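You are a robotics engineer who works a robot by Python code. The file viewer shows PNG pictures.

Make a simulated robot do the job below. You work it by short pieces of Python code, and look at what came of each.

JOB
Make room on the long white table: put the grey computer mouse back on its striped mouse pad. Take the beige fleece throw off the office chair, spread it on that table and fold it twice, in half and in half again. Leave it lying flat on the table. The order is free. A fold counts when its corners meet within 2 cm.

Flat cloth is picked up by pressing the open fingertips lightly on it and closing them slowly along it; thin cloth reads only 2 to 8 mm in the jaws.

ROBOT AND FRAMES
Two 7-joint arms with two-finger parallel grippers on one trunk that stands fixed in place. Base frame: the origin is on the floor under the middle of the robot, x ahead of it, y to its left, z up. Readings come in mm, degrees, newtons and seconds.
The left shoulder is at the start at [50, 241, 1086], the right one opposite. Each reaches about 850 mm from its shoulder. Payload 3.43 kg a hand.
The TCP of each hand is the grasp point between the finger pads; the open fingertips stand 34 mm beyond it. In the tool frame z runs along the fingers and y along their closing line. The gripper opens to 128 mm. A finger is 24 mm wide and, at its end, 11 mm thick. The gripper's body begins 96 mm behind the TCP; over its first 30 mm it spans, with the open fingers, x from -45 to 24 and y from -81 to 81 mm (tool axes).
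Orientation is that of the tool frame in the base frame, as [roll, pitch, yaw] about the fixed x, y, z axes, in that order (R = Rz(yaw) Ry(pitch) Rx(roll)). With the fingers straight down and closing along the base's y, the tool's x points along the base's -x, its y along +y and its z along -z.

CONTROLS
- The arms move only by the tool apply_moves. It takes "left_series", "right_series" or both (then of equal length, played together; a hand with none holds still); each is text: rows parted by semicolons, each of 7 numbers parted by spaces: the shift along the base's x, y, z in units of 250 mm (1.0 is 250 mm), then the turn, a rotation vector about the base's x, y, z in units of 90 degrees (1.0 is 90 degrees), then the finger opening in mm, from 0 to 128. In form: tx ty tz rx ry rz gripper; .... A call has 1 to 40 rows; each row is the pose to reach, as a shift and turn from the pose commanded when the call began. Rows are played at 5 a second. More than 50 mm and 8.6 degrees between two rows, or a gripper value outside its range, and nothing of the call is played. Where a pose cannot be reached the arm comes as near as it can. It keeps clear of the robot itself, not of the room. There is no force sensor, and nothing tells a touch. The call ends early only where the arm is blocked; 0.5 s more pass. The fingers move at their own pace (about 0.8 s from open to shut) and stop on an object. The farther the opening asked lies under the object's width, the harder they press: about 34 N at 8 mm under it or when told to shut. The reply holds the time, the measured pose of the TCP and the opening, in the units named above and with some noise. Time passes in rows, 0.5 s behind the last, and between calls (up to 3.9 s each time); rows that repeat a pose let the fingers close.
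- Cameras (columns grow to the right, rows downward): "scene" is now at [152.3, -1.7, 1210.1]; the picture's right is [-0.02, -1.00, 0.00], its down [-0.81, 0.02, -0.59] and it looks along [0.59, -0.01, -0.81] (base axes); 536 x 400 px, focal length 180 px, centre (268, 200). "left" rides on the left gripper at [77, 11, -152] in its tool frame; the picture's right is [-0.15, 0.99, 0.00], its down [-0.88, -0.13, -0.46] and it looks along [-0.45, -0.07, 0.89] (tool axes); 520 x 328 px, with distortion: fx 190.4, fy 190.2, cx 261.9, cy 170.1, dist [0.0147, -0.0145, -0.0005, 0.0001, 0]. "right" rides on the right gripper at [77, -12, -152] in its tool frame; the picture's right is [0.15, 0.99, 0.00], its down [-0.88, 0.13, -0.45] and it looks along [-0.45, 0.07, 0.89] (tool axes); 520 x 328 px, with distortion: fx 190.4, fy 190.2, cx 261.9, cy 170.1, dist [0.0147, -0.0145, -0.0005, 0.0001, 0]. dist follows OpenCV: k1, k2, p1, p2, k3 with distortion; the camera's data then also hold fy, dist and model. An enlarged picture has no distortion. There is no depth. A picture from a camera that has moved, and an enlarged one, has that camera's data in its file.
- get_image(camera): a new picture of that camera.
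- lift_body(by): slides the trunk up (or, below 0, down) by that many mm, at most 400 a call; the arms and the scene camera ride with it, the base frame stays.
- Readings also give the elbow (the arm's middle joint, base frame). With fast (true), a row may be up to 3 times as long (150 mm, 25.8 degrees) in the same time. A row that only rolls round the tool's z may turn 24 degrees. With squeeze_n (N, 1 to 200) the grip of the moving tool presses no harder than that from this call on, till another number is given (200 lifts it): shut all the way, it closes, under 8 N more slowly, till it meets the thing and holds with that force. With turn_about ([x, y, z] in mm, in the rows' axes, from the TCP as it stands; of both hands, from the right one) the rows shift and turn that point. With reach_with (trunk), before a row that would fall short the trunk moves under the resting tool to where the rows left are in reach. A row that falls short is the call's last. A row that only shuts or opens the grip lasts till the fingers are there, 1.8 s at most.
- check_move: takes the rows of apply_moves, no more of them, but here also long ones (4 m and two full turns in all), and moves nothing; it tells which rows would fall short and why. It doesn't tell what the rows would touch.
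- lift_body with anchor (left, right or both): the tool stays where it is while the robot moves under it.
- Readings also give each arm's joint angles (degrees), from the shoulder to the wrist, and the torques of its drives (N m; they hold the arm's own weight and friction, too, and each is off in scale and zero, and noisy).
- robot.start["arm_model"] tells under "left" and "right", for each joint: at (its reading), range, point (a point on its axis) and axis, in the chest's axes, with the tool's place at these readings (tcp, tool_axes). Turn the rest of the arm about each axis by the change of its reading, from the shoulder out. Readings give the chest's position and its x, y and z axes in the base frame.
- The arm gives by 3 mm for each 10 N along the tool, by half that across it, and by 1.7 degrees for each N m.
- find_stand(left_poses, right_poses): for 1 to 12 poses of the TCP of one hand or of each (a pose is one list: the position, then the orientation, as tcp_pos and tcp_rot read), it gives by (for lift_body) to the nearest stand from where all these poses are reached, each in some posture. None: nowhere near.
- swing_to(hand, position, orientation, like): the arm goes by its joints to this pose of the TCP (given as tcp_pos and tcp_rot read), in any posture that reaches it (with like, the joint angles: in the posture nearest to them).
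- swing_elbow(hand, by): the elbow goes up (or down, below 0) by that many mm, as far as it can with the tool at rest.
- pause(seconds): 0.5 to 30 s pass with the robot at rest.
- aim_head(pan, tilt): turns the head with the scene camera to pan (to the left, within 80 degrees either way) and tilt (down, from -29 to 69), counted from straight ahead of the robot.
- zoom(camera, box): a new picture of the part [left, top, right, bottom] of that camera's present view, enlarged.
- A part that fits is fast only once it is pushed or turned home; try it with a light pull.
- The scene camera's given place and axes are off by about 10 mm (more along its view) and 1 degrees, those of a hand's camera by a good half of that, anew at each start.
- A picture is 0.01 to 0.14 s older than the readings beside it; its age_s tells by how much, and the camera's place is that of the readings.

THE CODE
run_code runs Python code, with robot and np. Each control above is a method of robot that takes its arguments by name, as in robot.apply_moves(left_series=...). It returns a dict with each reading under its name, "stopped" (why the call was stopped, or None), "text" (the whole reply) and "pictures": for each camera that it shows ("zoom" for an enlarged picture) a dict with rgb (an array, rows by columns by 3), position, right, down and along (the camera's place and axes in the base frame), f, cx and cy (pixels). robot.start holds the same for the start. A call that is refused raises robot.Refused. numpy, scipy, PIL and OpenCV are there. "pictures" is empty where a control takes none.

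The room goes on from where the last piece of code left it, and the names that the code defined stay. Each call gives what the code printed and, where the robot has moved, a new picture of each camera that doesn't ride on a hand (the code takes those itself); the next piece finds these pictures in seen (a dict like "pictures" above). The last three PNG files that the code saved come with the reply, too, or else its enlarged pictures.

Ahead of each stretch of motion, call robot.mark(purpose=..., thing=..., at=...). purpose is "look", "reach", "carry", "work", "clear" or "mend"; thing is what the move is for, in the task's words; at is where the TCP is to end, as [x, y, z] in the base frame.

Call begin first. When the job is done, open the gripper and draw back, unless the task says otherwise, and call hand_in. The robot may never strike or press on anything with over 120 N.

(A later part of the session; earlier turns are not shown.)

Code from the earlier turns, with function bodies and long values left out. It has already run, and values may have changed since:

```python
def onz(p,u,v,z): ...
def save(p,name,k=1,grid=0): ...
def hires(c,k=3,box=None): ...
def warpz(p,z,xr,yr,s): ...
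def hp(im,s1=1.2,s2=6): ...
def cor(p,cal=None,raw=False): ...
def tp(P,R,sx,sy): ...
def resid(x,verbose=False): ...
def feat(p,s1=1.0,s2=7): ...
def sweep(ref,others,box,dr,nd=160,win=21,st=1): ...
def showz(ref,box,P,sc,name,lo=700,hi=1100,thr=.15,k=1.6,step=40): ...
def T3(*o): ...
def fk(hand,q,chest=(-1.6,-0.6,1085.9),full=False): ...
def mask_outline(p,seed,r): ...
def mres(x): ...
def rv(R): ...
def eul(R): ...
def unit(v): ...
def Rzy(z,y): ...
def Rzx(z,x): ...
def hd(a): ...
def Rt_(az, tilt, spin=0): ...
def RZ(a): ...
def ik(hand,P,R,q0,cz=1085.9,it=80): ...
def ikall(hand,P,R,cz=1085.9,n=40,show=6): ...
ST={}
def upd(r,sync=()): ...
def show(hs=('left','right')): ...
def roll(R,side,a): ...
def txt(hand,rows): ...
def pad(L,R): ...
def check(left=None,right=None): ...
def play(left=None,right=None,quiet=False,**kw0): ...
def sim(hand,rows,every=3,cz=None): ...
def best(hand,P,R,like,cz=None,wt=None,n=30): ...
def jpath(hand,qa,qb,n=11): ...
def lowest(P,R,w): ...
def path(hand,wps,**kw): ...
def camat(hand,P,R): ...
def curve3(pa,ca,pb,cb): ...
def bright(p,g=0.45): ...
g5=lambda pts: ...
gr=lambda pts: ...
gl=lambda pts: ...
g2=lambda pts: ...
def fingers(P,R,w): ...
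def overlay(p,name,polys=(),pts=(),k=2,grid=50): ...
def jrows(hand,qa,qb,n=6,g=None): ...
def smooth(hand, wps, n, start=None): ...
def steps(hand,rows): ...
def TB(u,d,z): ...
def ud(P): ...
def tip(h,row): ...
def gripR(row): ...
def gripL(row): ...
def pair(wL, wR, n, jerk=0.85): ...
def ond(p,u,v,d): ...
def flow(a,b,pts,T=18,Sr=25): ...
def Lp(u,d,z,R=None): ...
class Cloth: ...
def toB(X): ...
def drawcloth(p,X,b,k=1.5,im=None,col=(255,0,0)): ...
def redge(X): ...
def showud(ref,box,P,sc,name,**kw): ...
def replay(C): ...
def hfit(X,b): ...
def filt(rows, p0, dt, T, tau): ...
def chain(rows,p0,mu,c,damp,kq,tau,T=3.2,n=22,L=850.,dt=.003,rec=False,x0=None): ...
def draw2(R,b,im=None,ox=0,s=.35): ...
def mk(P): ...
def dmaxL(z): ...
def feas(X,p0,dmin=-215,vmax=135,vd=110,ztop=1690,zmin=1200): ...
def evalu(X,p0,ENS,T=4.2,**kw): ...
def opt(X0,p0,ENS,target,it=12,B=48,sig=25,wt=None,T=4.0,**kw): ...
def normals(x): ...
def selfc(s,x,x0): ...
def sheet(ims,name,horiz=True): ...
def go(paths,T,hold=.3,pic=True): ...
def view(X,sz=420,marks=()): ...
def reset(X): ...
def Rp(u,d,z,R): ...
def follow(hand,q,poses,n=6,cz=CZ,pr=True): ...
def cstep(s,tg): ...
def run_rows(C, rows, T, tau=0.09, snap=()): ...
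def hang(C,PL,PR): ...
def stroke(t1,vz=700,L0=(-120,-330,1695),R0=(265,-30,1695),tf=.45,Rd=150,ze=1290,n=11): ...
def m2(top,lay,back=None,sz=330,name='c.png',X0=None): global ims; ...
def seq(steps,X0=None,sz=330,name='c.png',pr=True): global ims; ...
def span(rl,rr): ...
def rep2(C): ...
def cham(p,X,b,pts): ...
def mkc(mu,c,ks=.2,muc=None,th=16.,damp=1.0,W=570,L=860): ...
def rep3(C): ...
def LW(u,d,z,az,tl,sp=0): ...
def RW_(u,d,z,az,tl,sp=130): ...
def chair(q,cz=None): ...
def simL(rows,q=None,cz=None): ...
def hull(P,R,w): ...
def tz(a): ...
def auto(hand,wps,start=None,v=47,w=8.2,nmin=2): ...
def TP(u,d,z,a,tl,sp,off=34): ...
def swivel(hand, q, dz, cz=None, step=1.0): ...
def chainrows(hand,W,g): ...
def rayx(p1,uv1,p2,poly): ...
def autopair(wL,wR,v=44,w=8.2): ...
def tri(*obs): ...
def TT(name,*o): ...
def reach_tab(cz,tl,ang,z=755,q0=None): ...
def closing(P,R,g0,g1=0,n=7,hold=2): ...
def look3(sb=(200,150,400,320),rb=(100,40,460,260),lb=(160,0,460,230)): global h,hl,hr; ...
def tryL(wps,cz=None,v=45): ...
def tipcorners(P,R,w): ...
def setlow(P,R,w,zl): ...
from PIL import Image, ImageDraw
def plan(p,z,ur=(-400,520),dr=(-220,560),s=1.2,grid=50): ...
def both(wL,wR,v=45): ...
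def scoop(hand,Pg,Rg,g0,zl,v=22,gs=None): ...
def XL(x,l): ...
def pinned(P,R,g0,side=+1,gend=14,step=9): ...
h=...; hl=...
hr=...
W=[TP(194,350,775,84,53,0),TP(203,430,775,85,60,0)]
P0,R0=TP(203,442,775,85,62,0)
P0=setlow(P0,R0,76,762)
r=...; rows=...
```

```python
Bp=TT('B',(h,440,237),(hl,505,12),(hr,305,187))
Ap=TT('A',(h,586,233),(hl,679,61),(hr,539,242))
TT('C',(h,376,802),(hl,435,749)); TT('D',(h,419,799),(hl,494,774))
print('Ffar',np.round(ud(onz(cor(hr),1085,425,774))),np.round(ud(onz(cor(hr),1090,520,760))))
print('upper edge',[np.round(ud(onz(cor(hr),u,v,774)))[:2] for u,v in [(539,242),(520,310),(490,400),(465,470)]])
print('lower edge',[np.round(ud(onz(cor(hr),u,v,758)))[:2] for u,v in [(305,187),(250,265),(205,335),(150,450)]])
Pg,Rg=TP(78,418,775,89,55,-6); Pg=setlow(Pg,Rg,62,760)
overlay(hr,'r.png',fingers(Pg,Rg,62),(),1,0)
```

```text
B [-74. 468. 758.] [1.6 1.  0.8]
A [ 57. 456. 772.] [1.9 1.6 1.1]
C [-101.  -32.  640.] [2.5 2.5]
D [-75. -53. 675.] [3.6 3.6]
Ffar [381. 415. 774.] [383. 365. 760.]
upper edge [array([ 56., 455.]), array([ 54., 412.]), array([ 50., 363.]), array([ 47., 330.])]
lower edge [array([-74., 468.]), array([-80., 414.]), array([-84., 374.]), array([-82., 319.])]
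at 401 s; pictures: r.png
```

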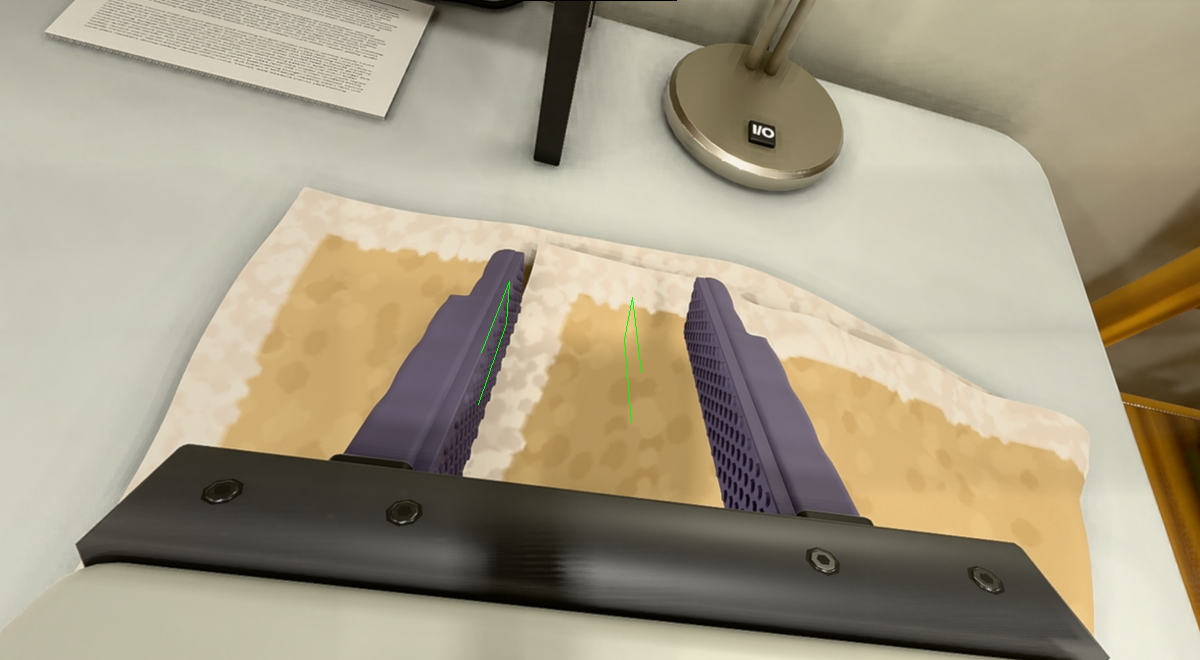

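```python
Pg,Rg=TP(77,412,775,90,55,-6); Pg=setlow(Pg,Rg,62,760)
print(np.round([ud(x) for x in tipcorners(Pg,Rg,62)]).tolist())
Ph=Pg+[0,0,30]-5*Rg[:,2]
rows=auto('right',[(Ph,Rg,62),(Pg,Rg,62)],v=24)+[(Pg,Rg,62.)]+pinned(Pg,Rg,62)
r=check(right=rows); print(r['text'][:200])
if 'every row' in r['text']:
    robot.mark(purpose='reach',thing='beige fleece throw',at=[float(x) for x in Pg])
    r=play(right=rows)
    hr=hires('right',4,(130,40,400,250)); hr['cam']='right'; save(hr,'r.png',1,False)
```

```text
[[47.0, 403.0, 761.0], [36.0, 403.0, 760.0], [109.0, 407.0, 766.0], [120.0, 408.0, 767.0], [45.0, 417.0, 780.0], [34.0, 416.0, 780.0], [107.0, 421.0, 786.0], [118.0, 421.0, 787.0]]
check 15 : every row is in reach
every row is in reach
right [ 614.7 -754.4  795.6] [171.4 -55.1 -34.4] w 14.4 q [  63.   61.  -62.   44.   41.  -36. -139.] el [ 201. -503.  966.]
chest 1037.3 t 404.5
at 405 s; pictures: scene, r.png
```

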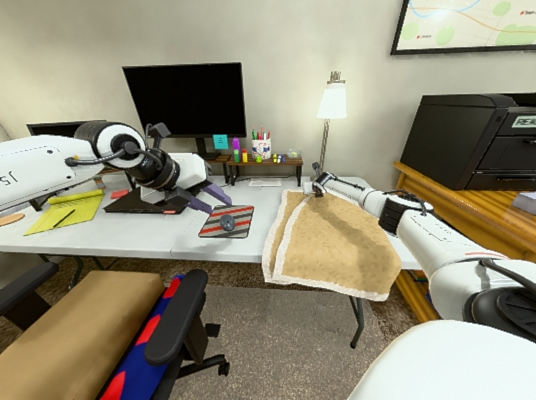

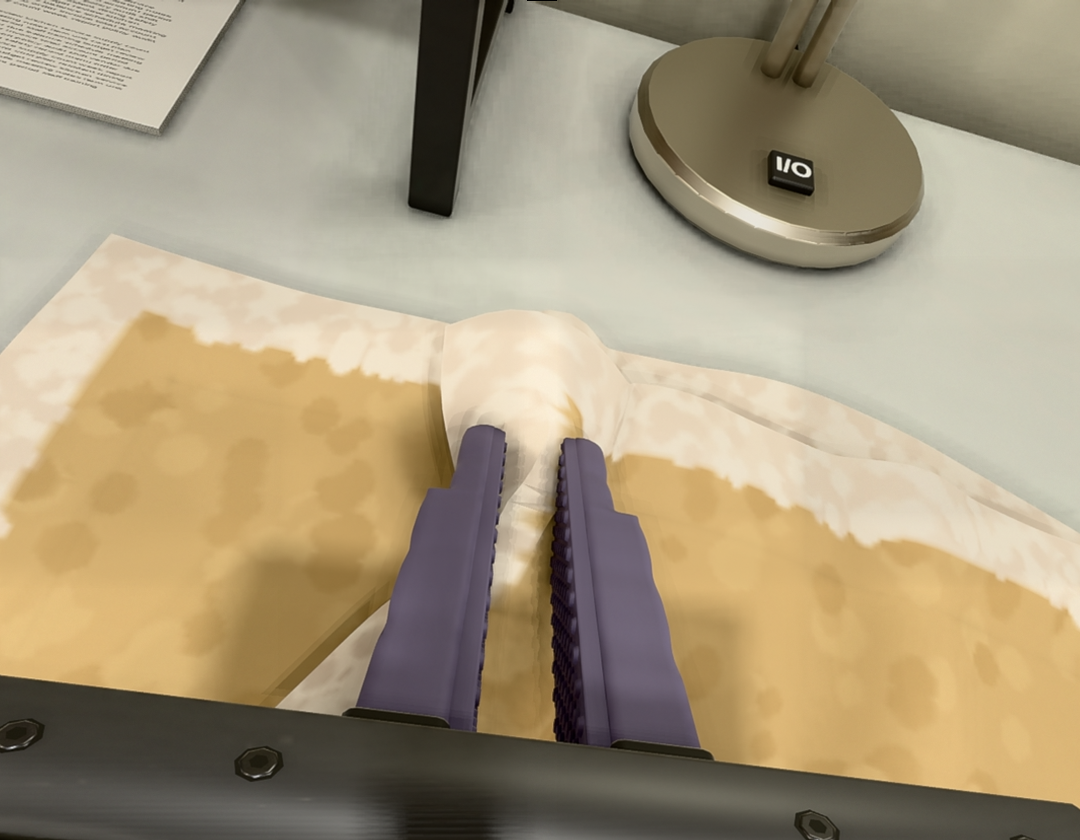

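```python
show()
look3((205,150,425,330),(0,0,520,328),(0,0,520,328))
```

```text
left [ 541.4 -210.3  978.1] [151.9 -33.  -23.3] w 49.9 q [106.  -3. -92.  63. -73.  52.  35.] el [ 345.  207. 1124.]
right [ 614.7 -754.4  795.6] [171.4 -55.1 -34.4] w 14.4 q [  63.   61.  -62.   44.   41.  -36. -139.] el [ 201. -503.  966.]
chest 1037.3 t 404.5
at 405 s; pictures: r.png, s.png
```

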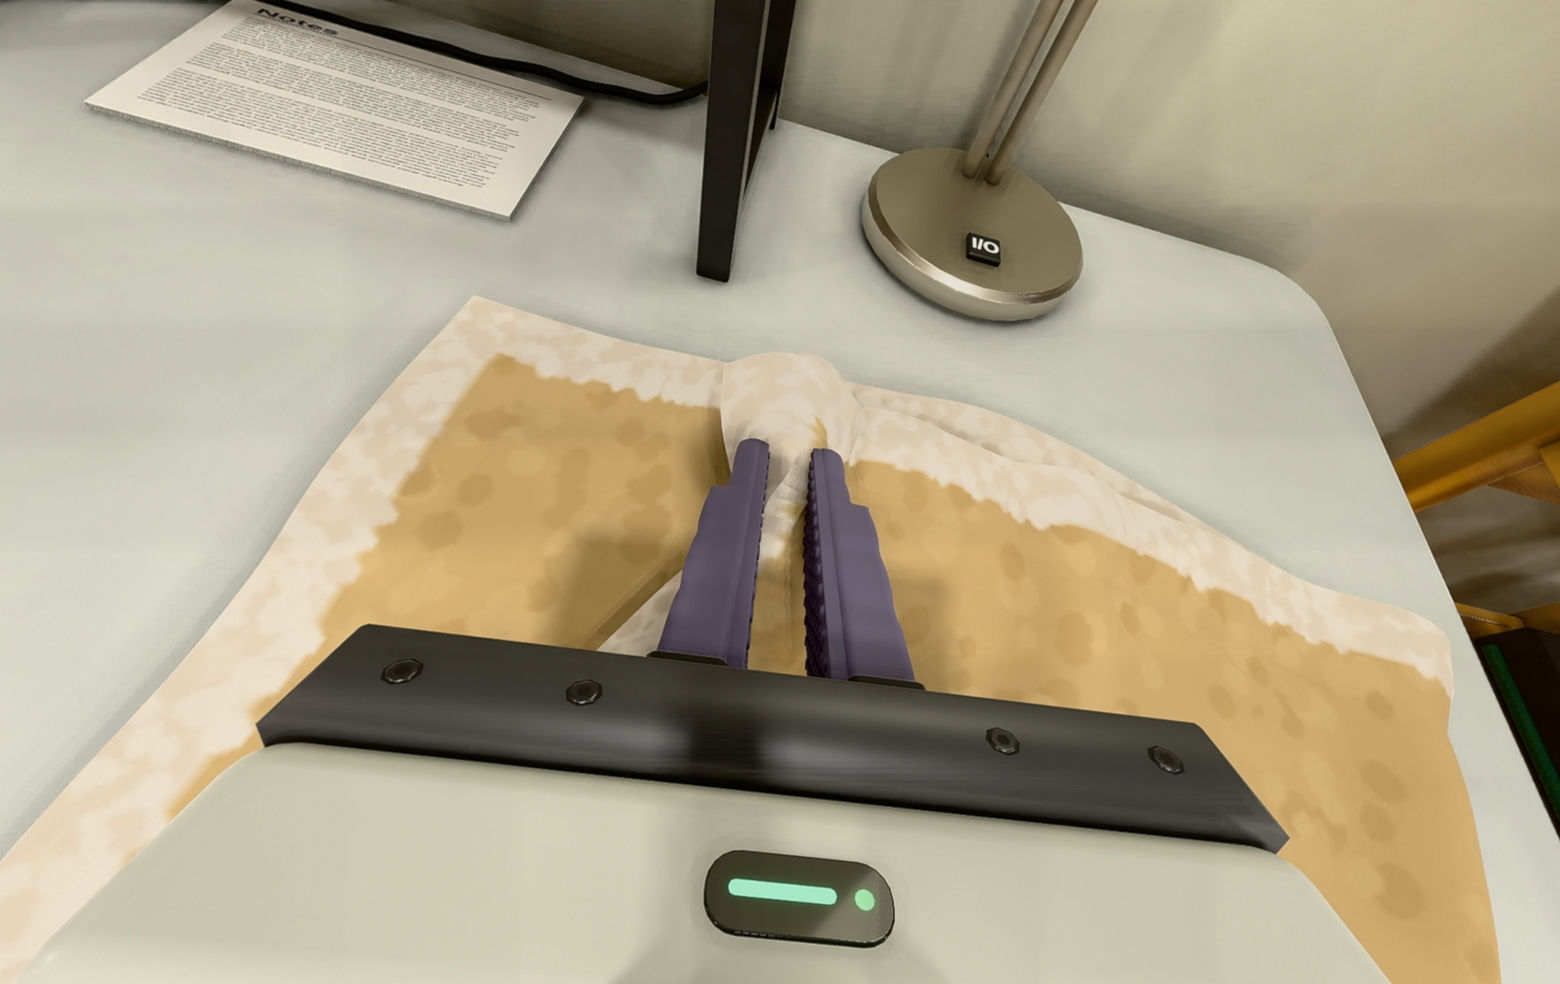

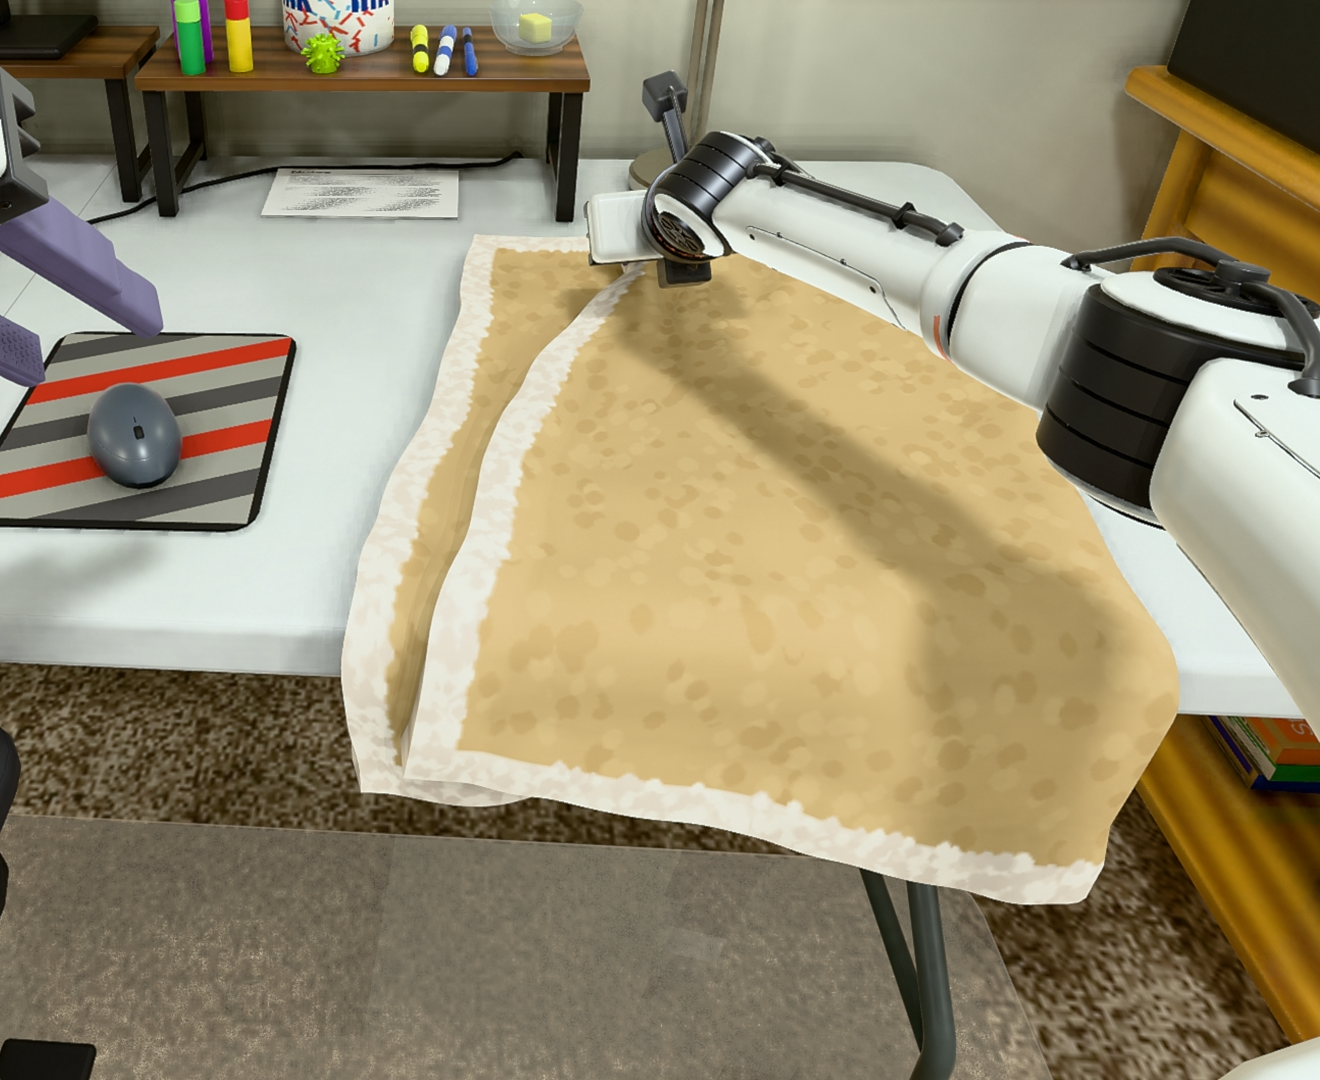

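```python
wps=[TP(108,397,845,92,55,-6)+(0.,),TP(70,355,915,96,56,-6)+(0.,),TP(15,385,870,100,60,-6)+(0.,),TP(-20,413,812,102,62,-6)+(0.,)]
rows=auto('right',wps,v=30)
r=check(right=rows)
sim('right',rows,2)
P,R=TP(-31,423,778,102,62,-6)
r=check(right=rows+[(P,R,0.)])
print(ud(ST['right']['P']))
```

```text
check 19 : every row is in reach
0 [ 613. -756.  797.] [  63.   61.  -62.   44.   42.  -37. -140.] 0.1 0.0 [ 201. -504.  970.]
2 [ 609. -756.  808.] [  63.   63.  -62.   47.   43.  -39. -140.] 0.1 0.0 [ 194. -509.  975.]
4 [ 602. -754.  833.] [  64.   66.  -62.   52.   44.  -42. -142.] 0.0 0.0 [ 181. -518.  985.]
6 [ 595. -746.  877.] [  67.   70.  -60.   59.   46.  -47. -144.] 0.0 0.0 [ 165. -527.  999.]
8 [ 592. -712.  922.] [  70.   73.  -59.   69.   46.  -54. -143.] 0.0 0.0 [ 151. -534. 1012.]
10 [ 621. -683.  912.] [  69.   71.  -60.   70.   42.  -50. -140.] 0.0 0.0 [ 162. -529. 1004.]
12 [ 658. -677.  877.] [  67.   64.  -61.   61.   39.  -42. -140.] 0.0 0.0 [ 193. -512.  987.]
14 [ 680. -674.  849.] [  66.   59.  -62.   53.   37.  -36. -140.] 0.0 0.0 [ 214. -497.  975.]
16 [ 690. -674.  834.] [  66.   56.  -62.   48.   36.  -33. -140.] 0.0 0.0 [ 225. -488.  969.]
18 [ 693. -674.  828.] [  66.   55.  -62.   46.   36.  -32. -141.] 0.0 0.0 [ 229. -484.  966.]
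check 20 : every row is in reach
[ 98.78 385.1  795.6 ]
at 405 s; pictures: scene
```

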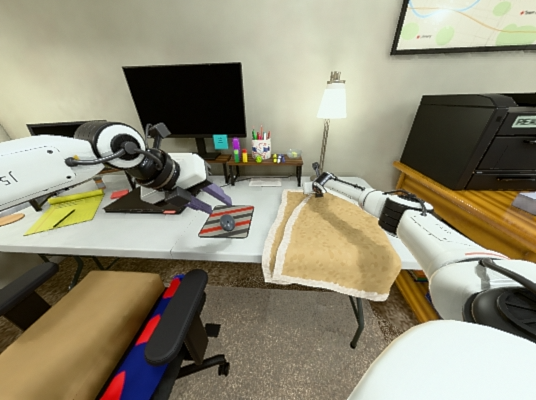

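```python
robot.mark(purpose='work',thing='beige fleece throw',at=[float(x) for x in rows[-1][0]])
r=play(right=rows)
look3((205,150,425,330),(60,20,460,270),(160,0,460,230))
```

```text
right [ 693.4 -673.5  825.6] [169.2 -61.8 -20.5] w 11.8 q [  66.   55.  -64.   47.   36.  -31. -139.] el [ 229. -483.  969.]
chest 1037.0 t 408.9
at 409 s; pictures: scene, r.png, s.png, l.png
```

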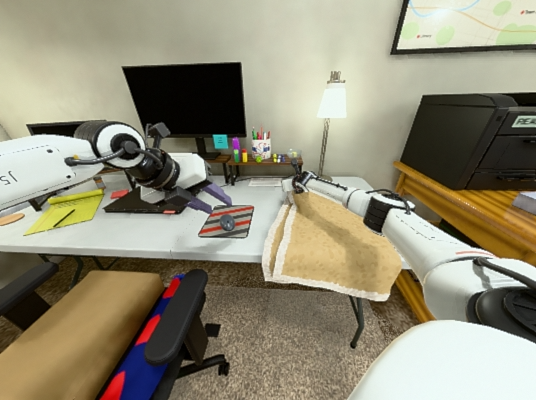

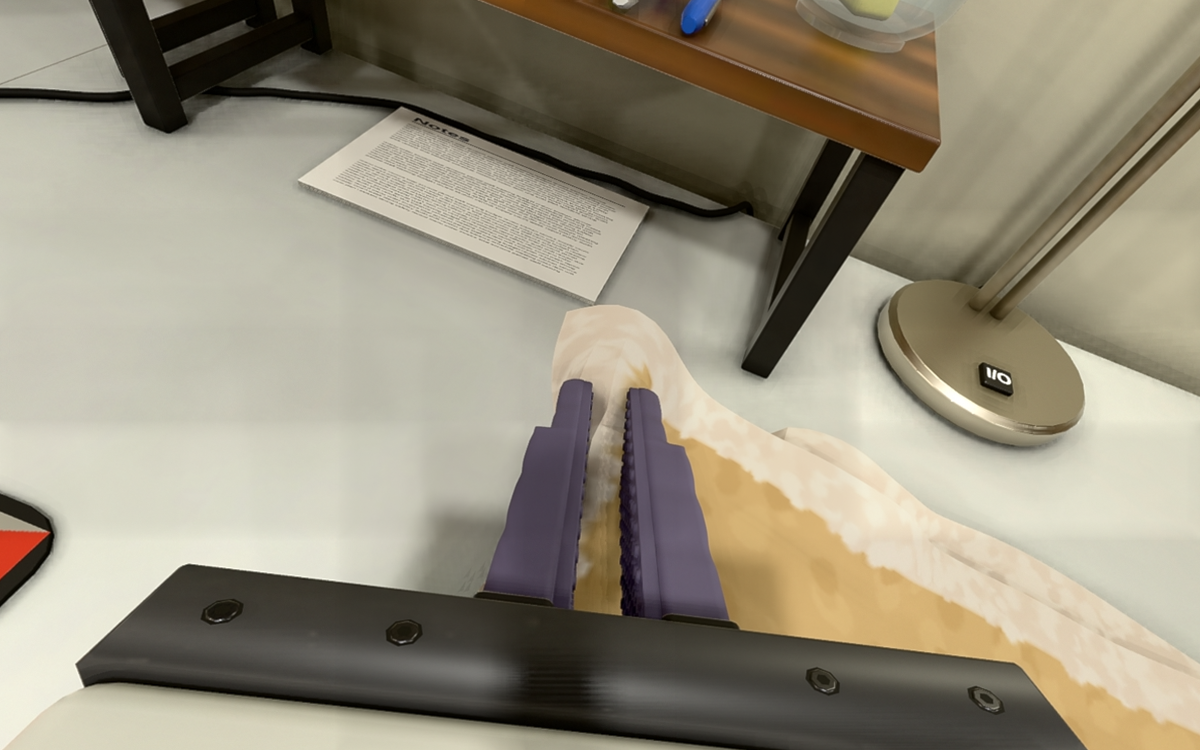

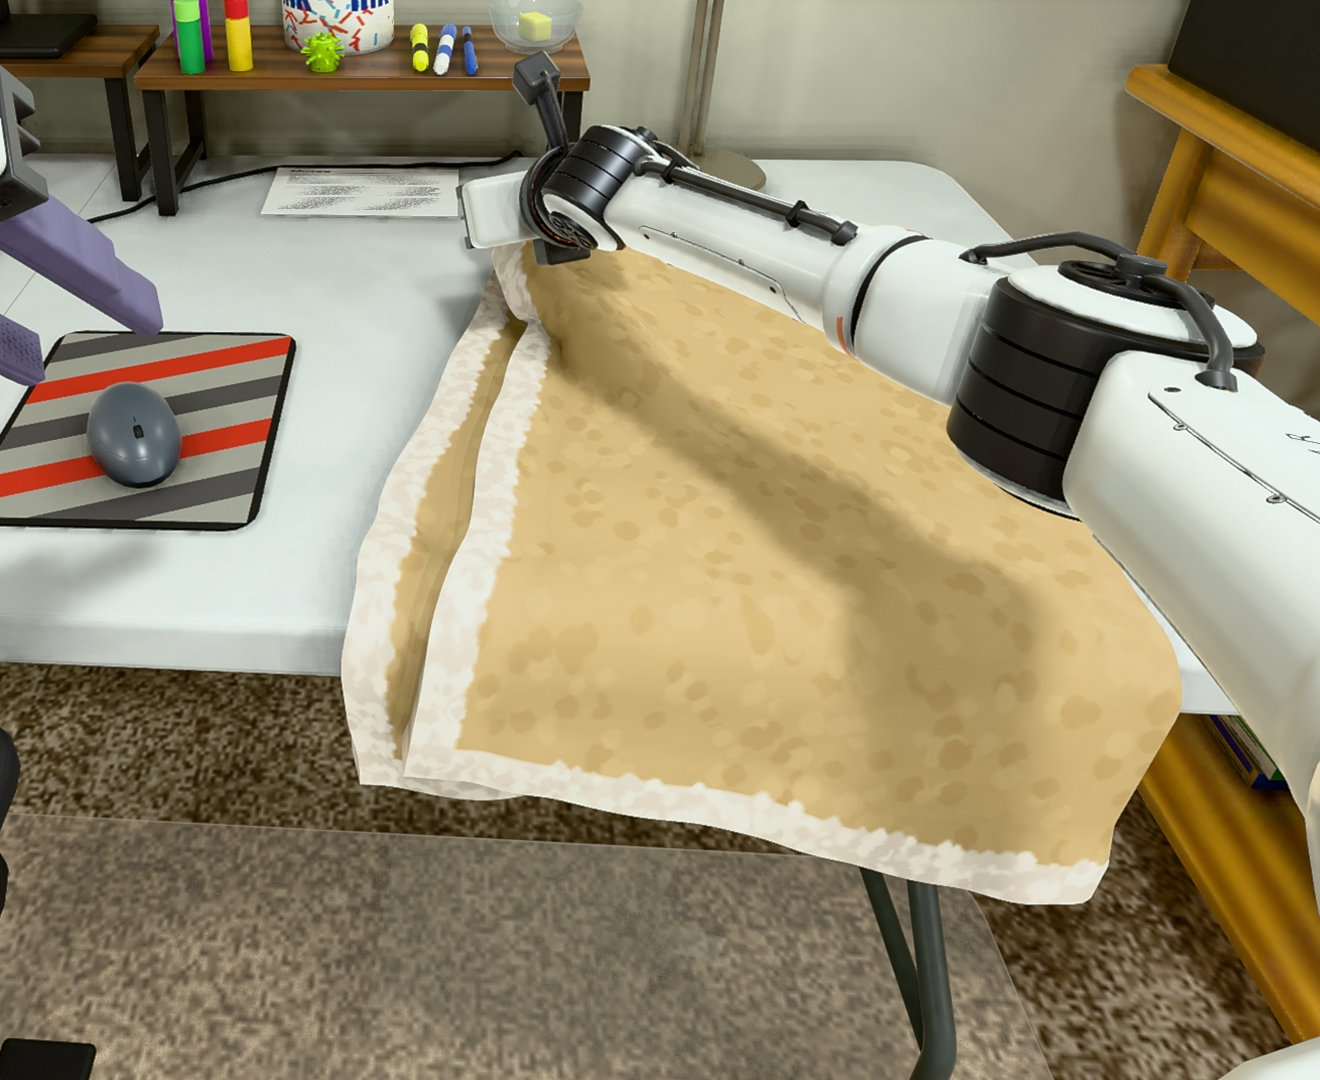

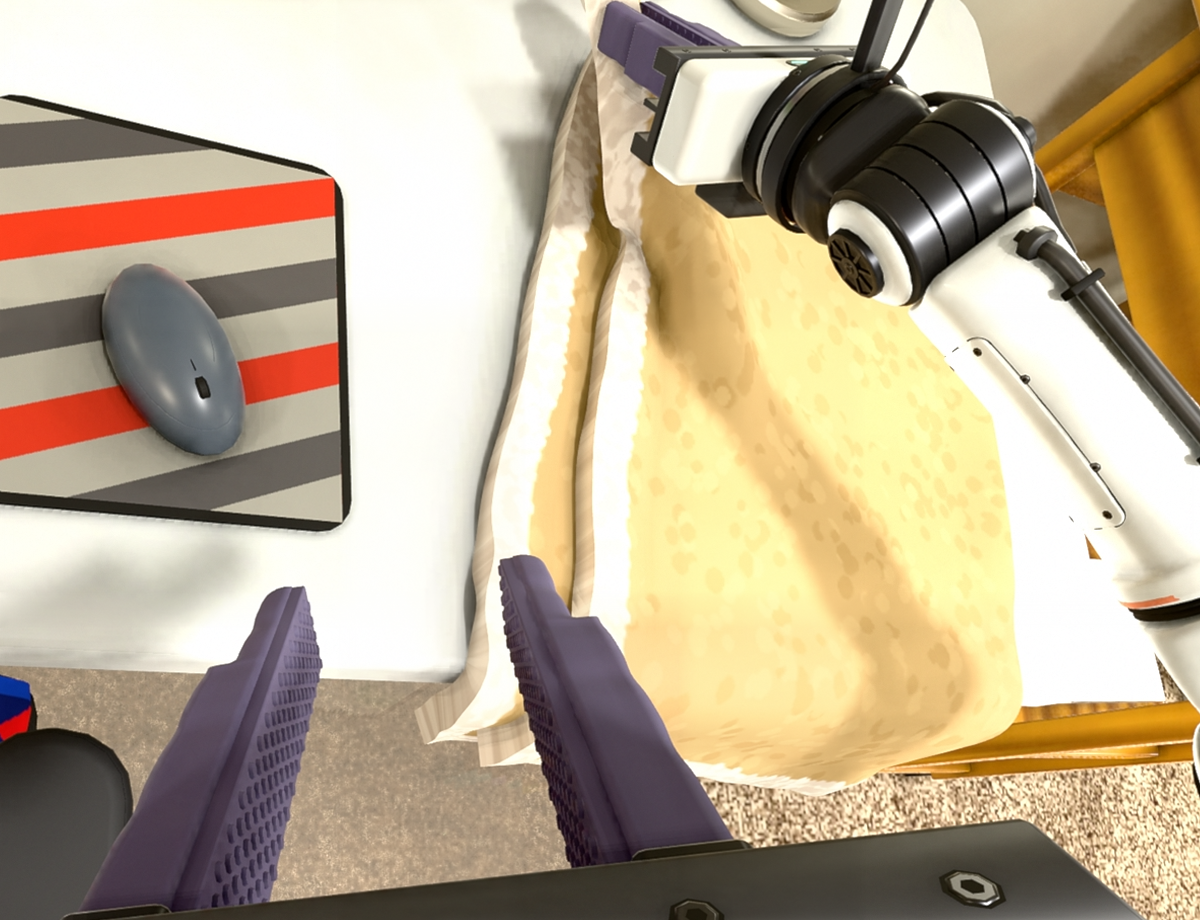

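```python
hl=hires('left',6,(260,0,400,90)); hl['cam']='left'; save(hl,'l.png',1,False)
h=hires('scene',6,(265,170,335,225)); h['cam']='scene'; save(h,'s.png',2,False)
hr=hires('right',4,(180,90,520,300)); hr['cam']='right'; save(hr,'r.png',1,False)
```

```text
at 409 s; pictures: l.png, s.png, r.png
```

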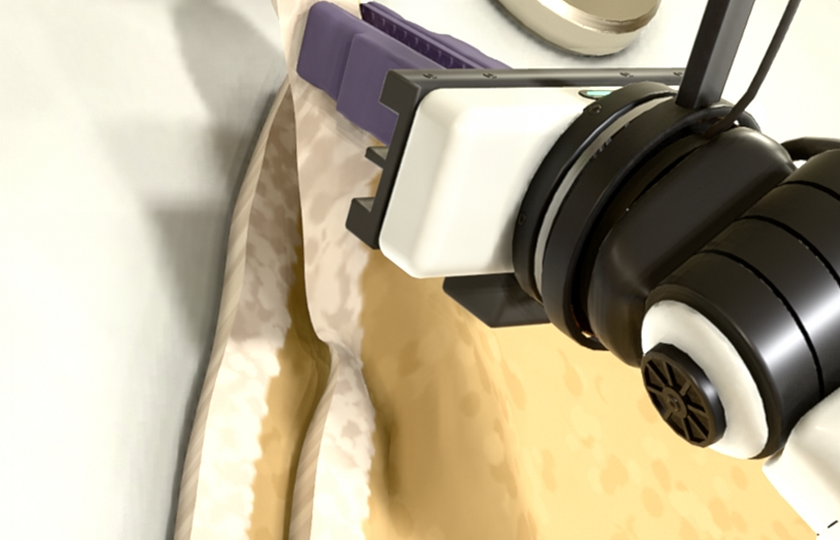

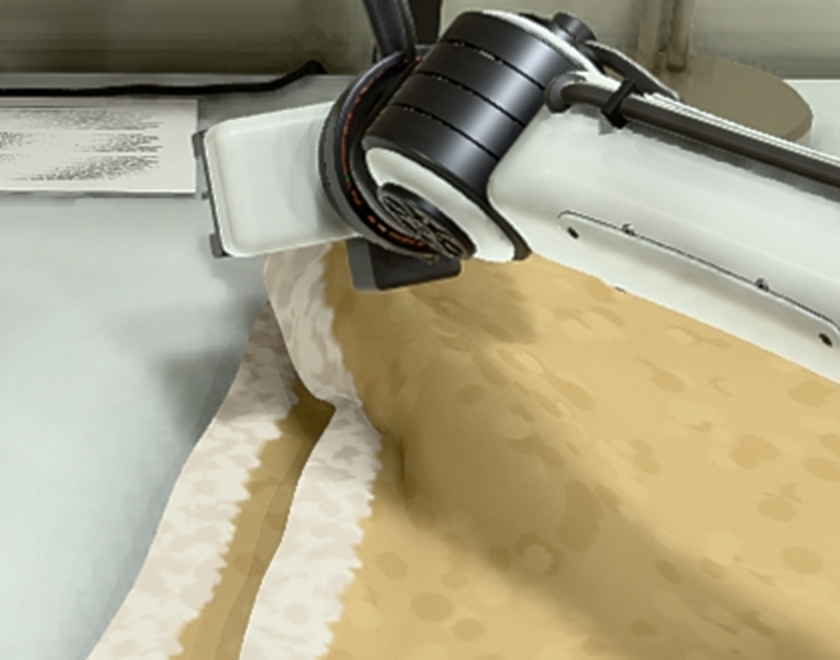

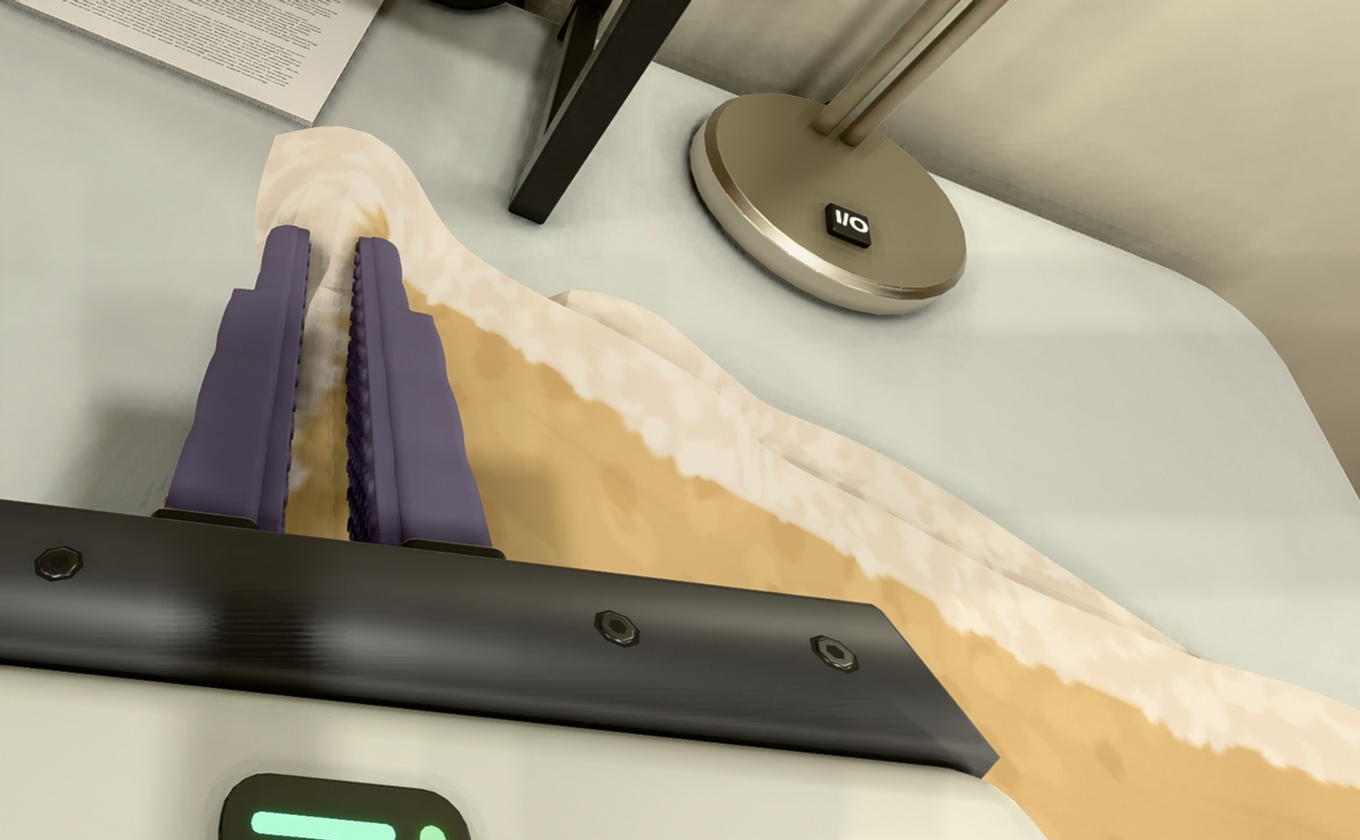

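```python
for nm,(x,y) in dict(bumptip=(570,292),bump2=(660,318),bump3=(760,400),bump4=(900,460),bump5=(1180,650)).items():
    for z in (750,765,780):
        print(nm,z,np.round(ud(onz(cor(hr),x,y,z))),end=' | ')
    print()
for (x,y) in [(285,90),(245,180),(215,300),(180,520)]:
    print('Ledge',np.round(ud(onz(cor(hl),x,y,748))))
for (x,y) in [(268,305),(235,365),(185,460),(100,640)]:
    print('Sedge',np.round(ud(onz(cor(h),x,y,752))))
hr=hires('right',3,(0,0,520,328)); hr['cam']='right'; save(hr,'r.png',1,False)
plan(hr,765).save('p.png')
```

```text
bumptip 750 [ 69. 499. 750.] | bumptip 765 [ 64. 484. 765.] | bumptip 780 [ 59. 469. 780.] | 
bump2 750 [108. 505. 750.] | bump2 765 [100. 489. 765.] | bump2 780 [ 92. 474. 780.] | 
bump3 750 [151. 484. 750.] | bump3 765 [140. 470. 765.] | bump3 780 [130. 456. 780.] | 
bump4 750 [209. 483. 750.] | bump4 765 [194. 469. 765.] | bump4 780 [180. 455. 780.] | 
bump5 750 [311. 449. 750.] | bump5 765 [289. 437. 765.] | bump5 780 [268. 425. 780.] | 
Ledge [  0. 465. 748.]
Ledge [-27. 404. 748.]
Ledge [-48. 332. 748.]
Ledge [-73. 216. 748.]
Sedge [ 60. 187. 752.]
Sedge [ 31. 121. 752.]
Sedge [ -7.  34. 752.]
Sedge [-56. -89. 752.]
at 409 s; pictures: r.png, p.png
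```

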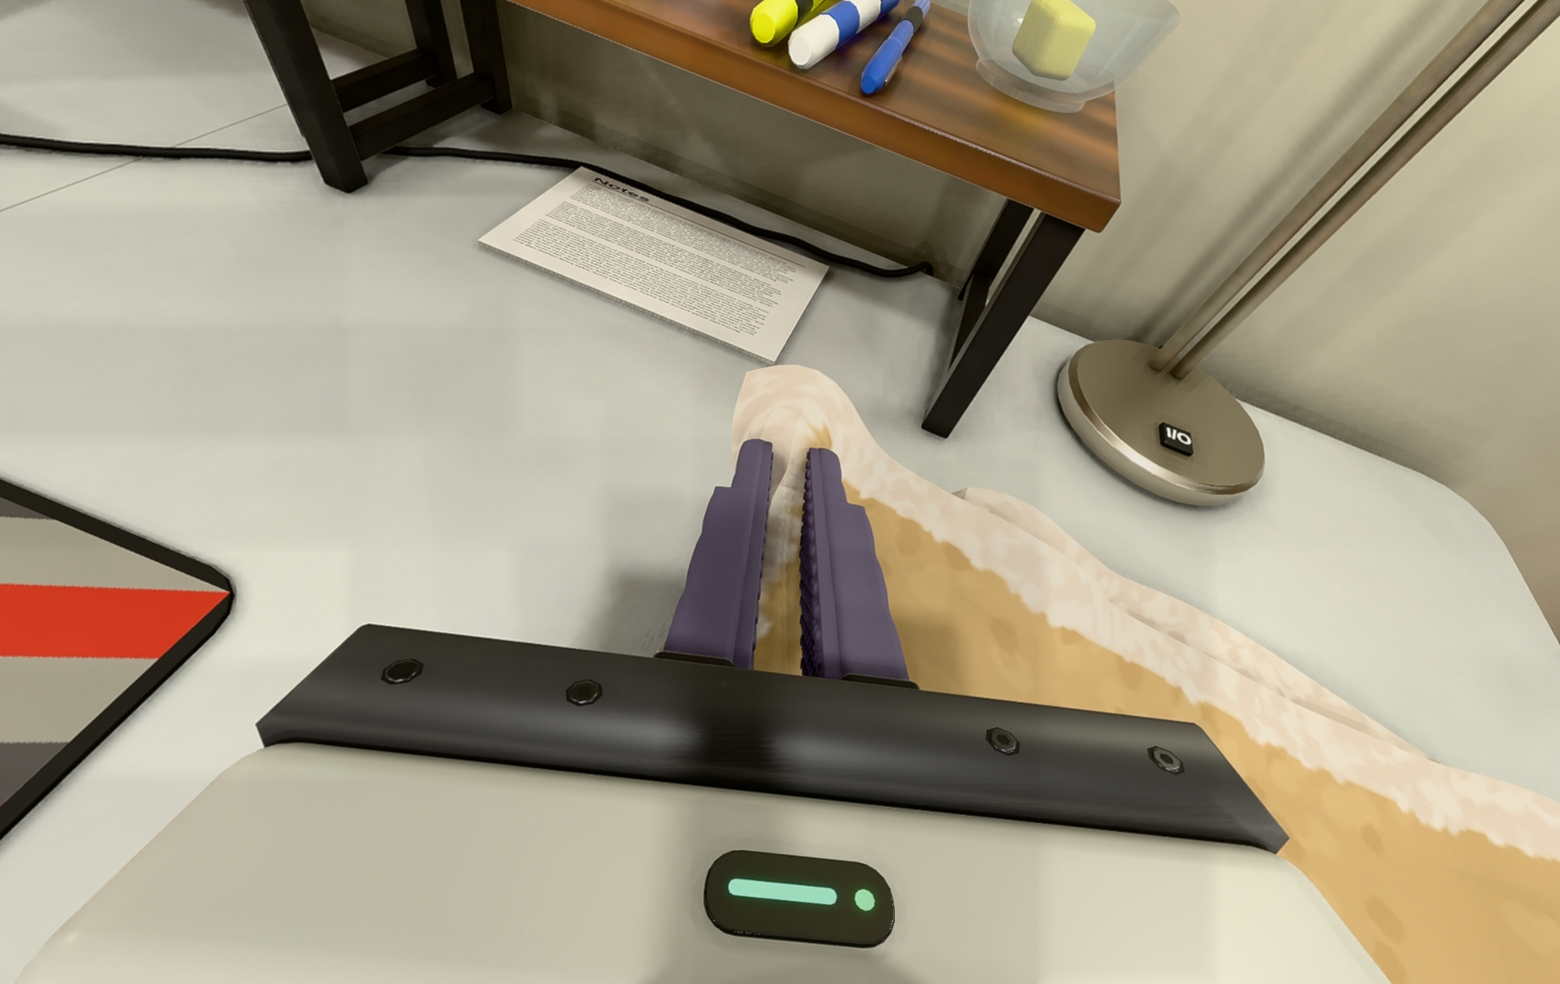

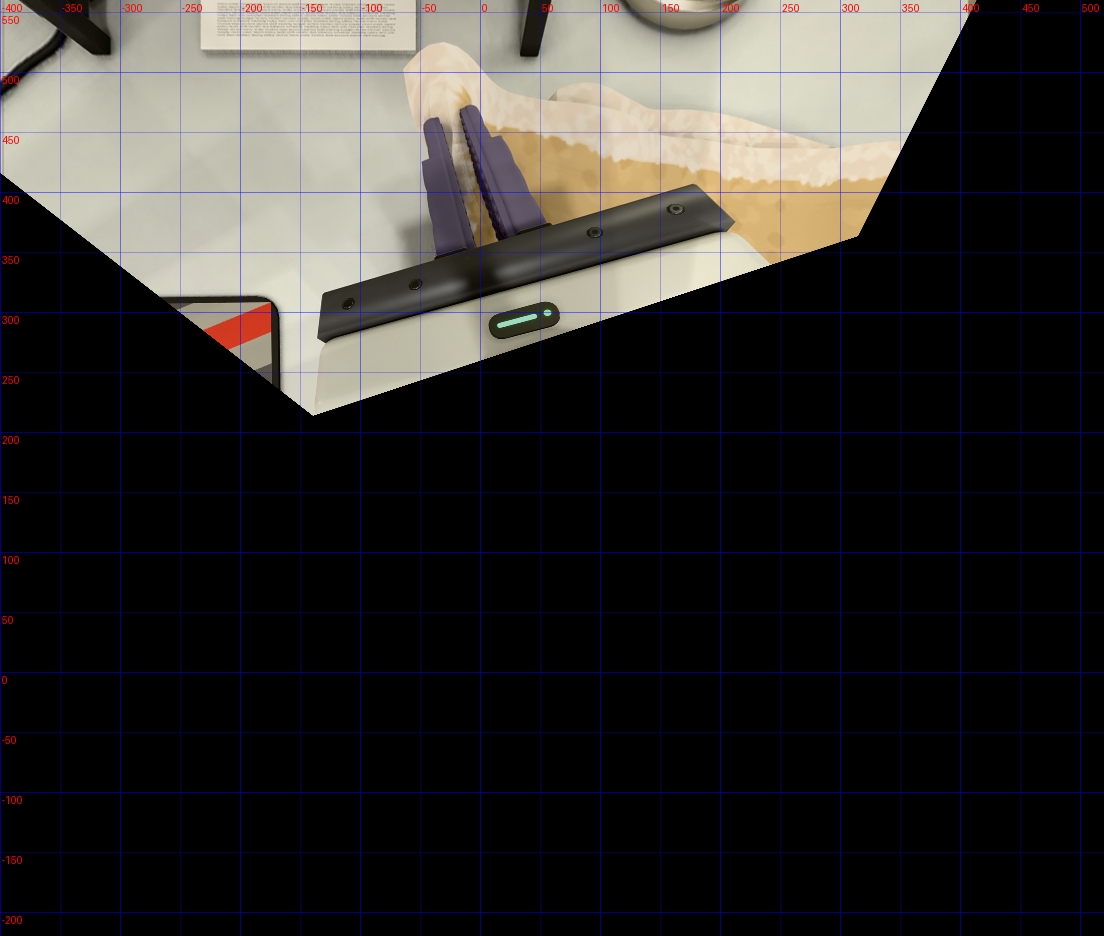

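```python
h=hires('scene',6,(205,150,425,330)); h['cam']='scene'
hl=hires('left',4,(160,0,480,230)); hl['cam']='left'
plan(h,765).save('ps.png'); plan(hl,765).save('pl.png')
hr2=hires('right',6,(290,140,520,290)); hr2['cam']='right'
a=hr2['rgb'].astype(float); g=a.mean(2,keepdims=True)
Image.fromarray(np.clip((a-150)*2.6+110,0,255).astype(np.uint8)).save('r.png')
```

```text
at 409 s; pictures: ps.png, pl.png, r.png
```

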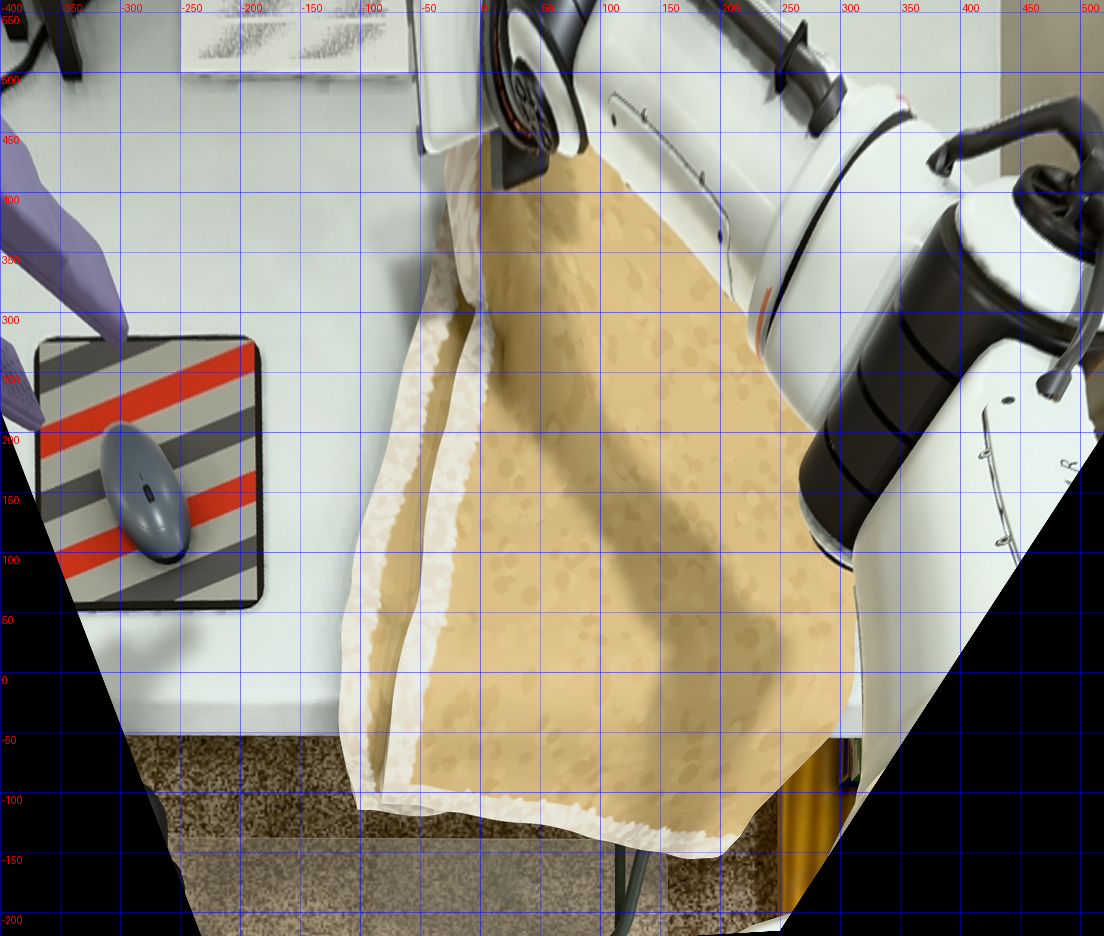

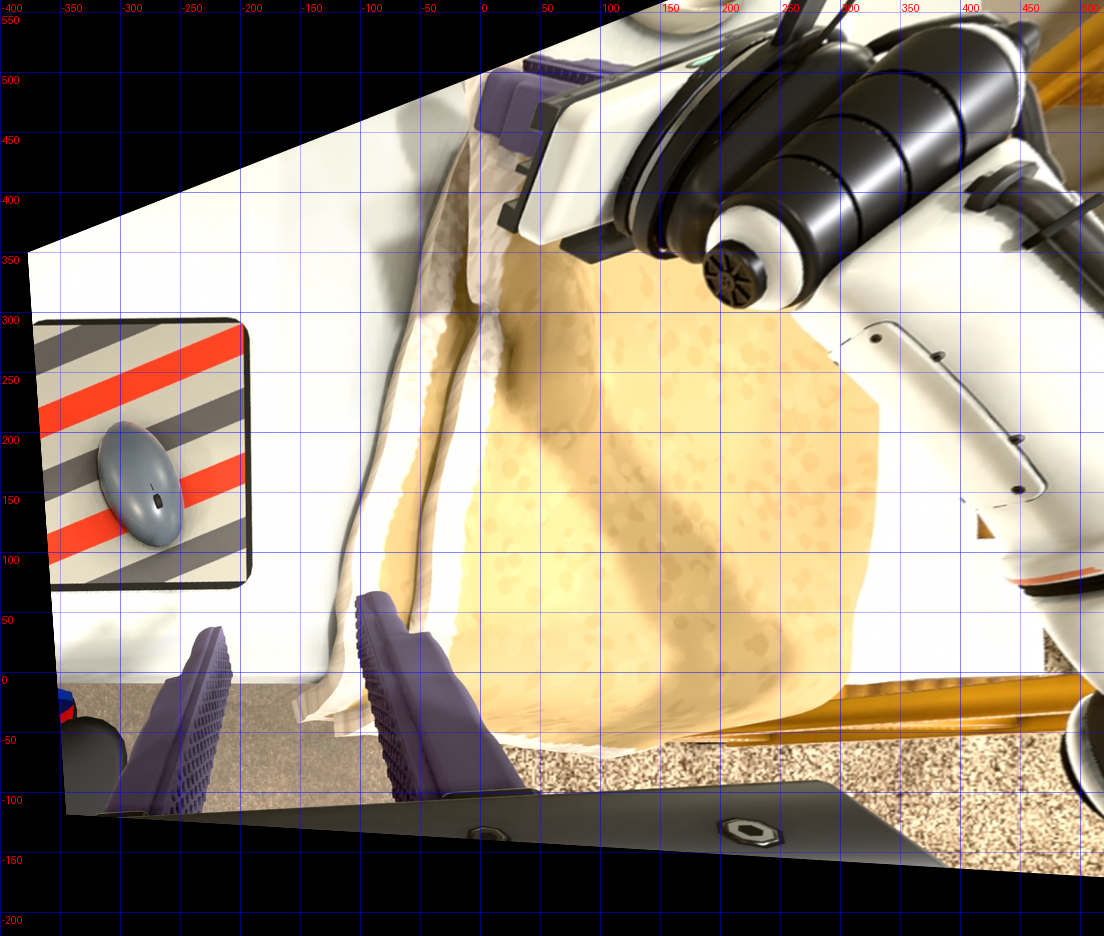

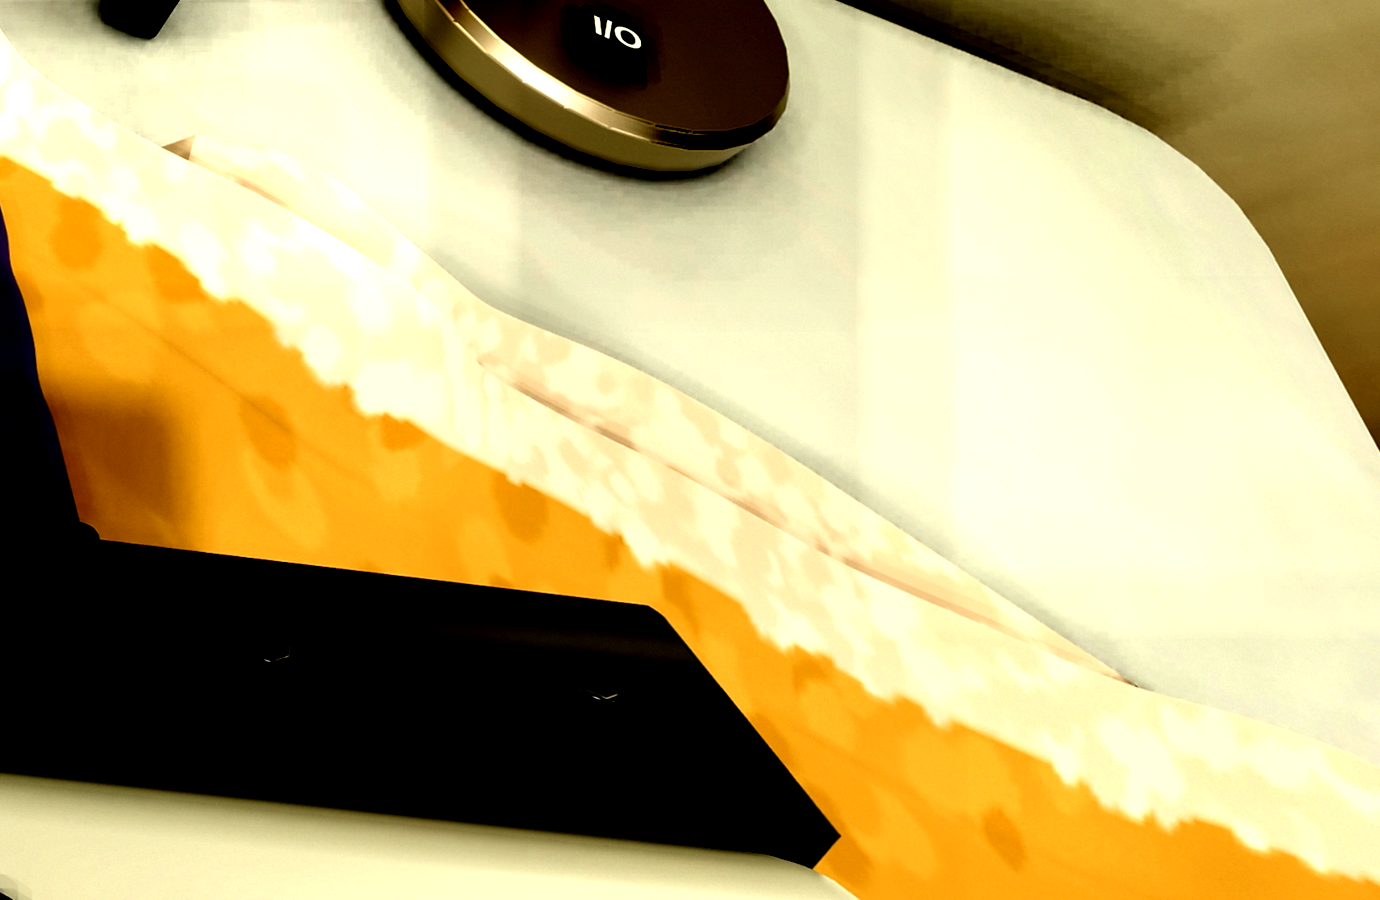

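```python
rows=auto('right',[TP(52,420,803,88,58,-6)+(0.,)],v=22)
r=check(right=rows)
if 'every row' in r['text']:
    robot.mark(purpose='mend',thing='beige fleece throw',at=[float(x) for x in rows[-1][0]])
    r=play(right=rows)
    look3((245,160,385,260),(120,40,520,290),(240,0,440,130))
```

```text
check 6 : every row is in reach
right [ 652.6 -724.4  819.7] [170.6 -57.9 -35.6] w 12.1 q [  67.   55.  -63.   44.   32.  -41. -131.] el [ 230. -484.  972.]
chest 1037.0 t 410.6
at 411 s; pictures: scene, r.png, s.png, l.png
```

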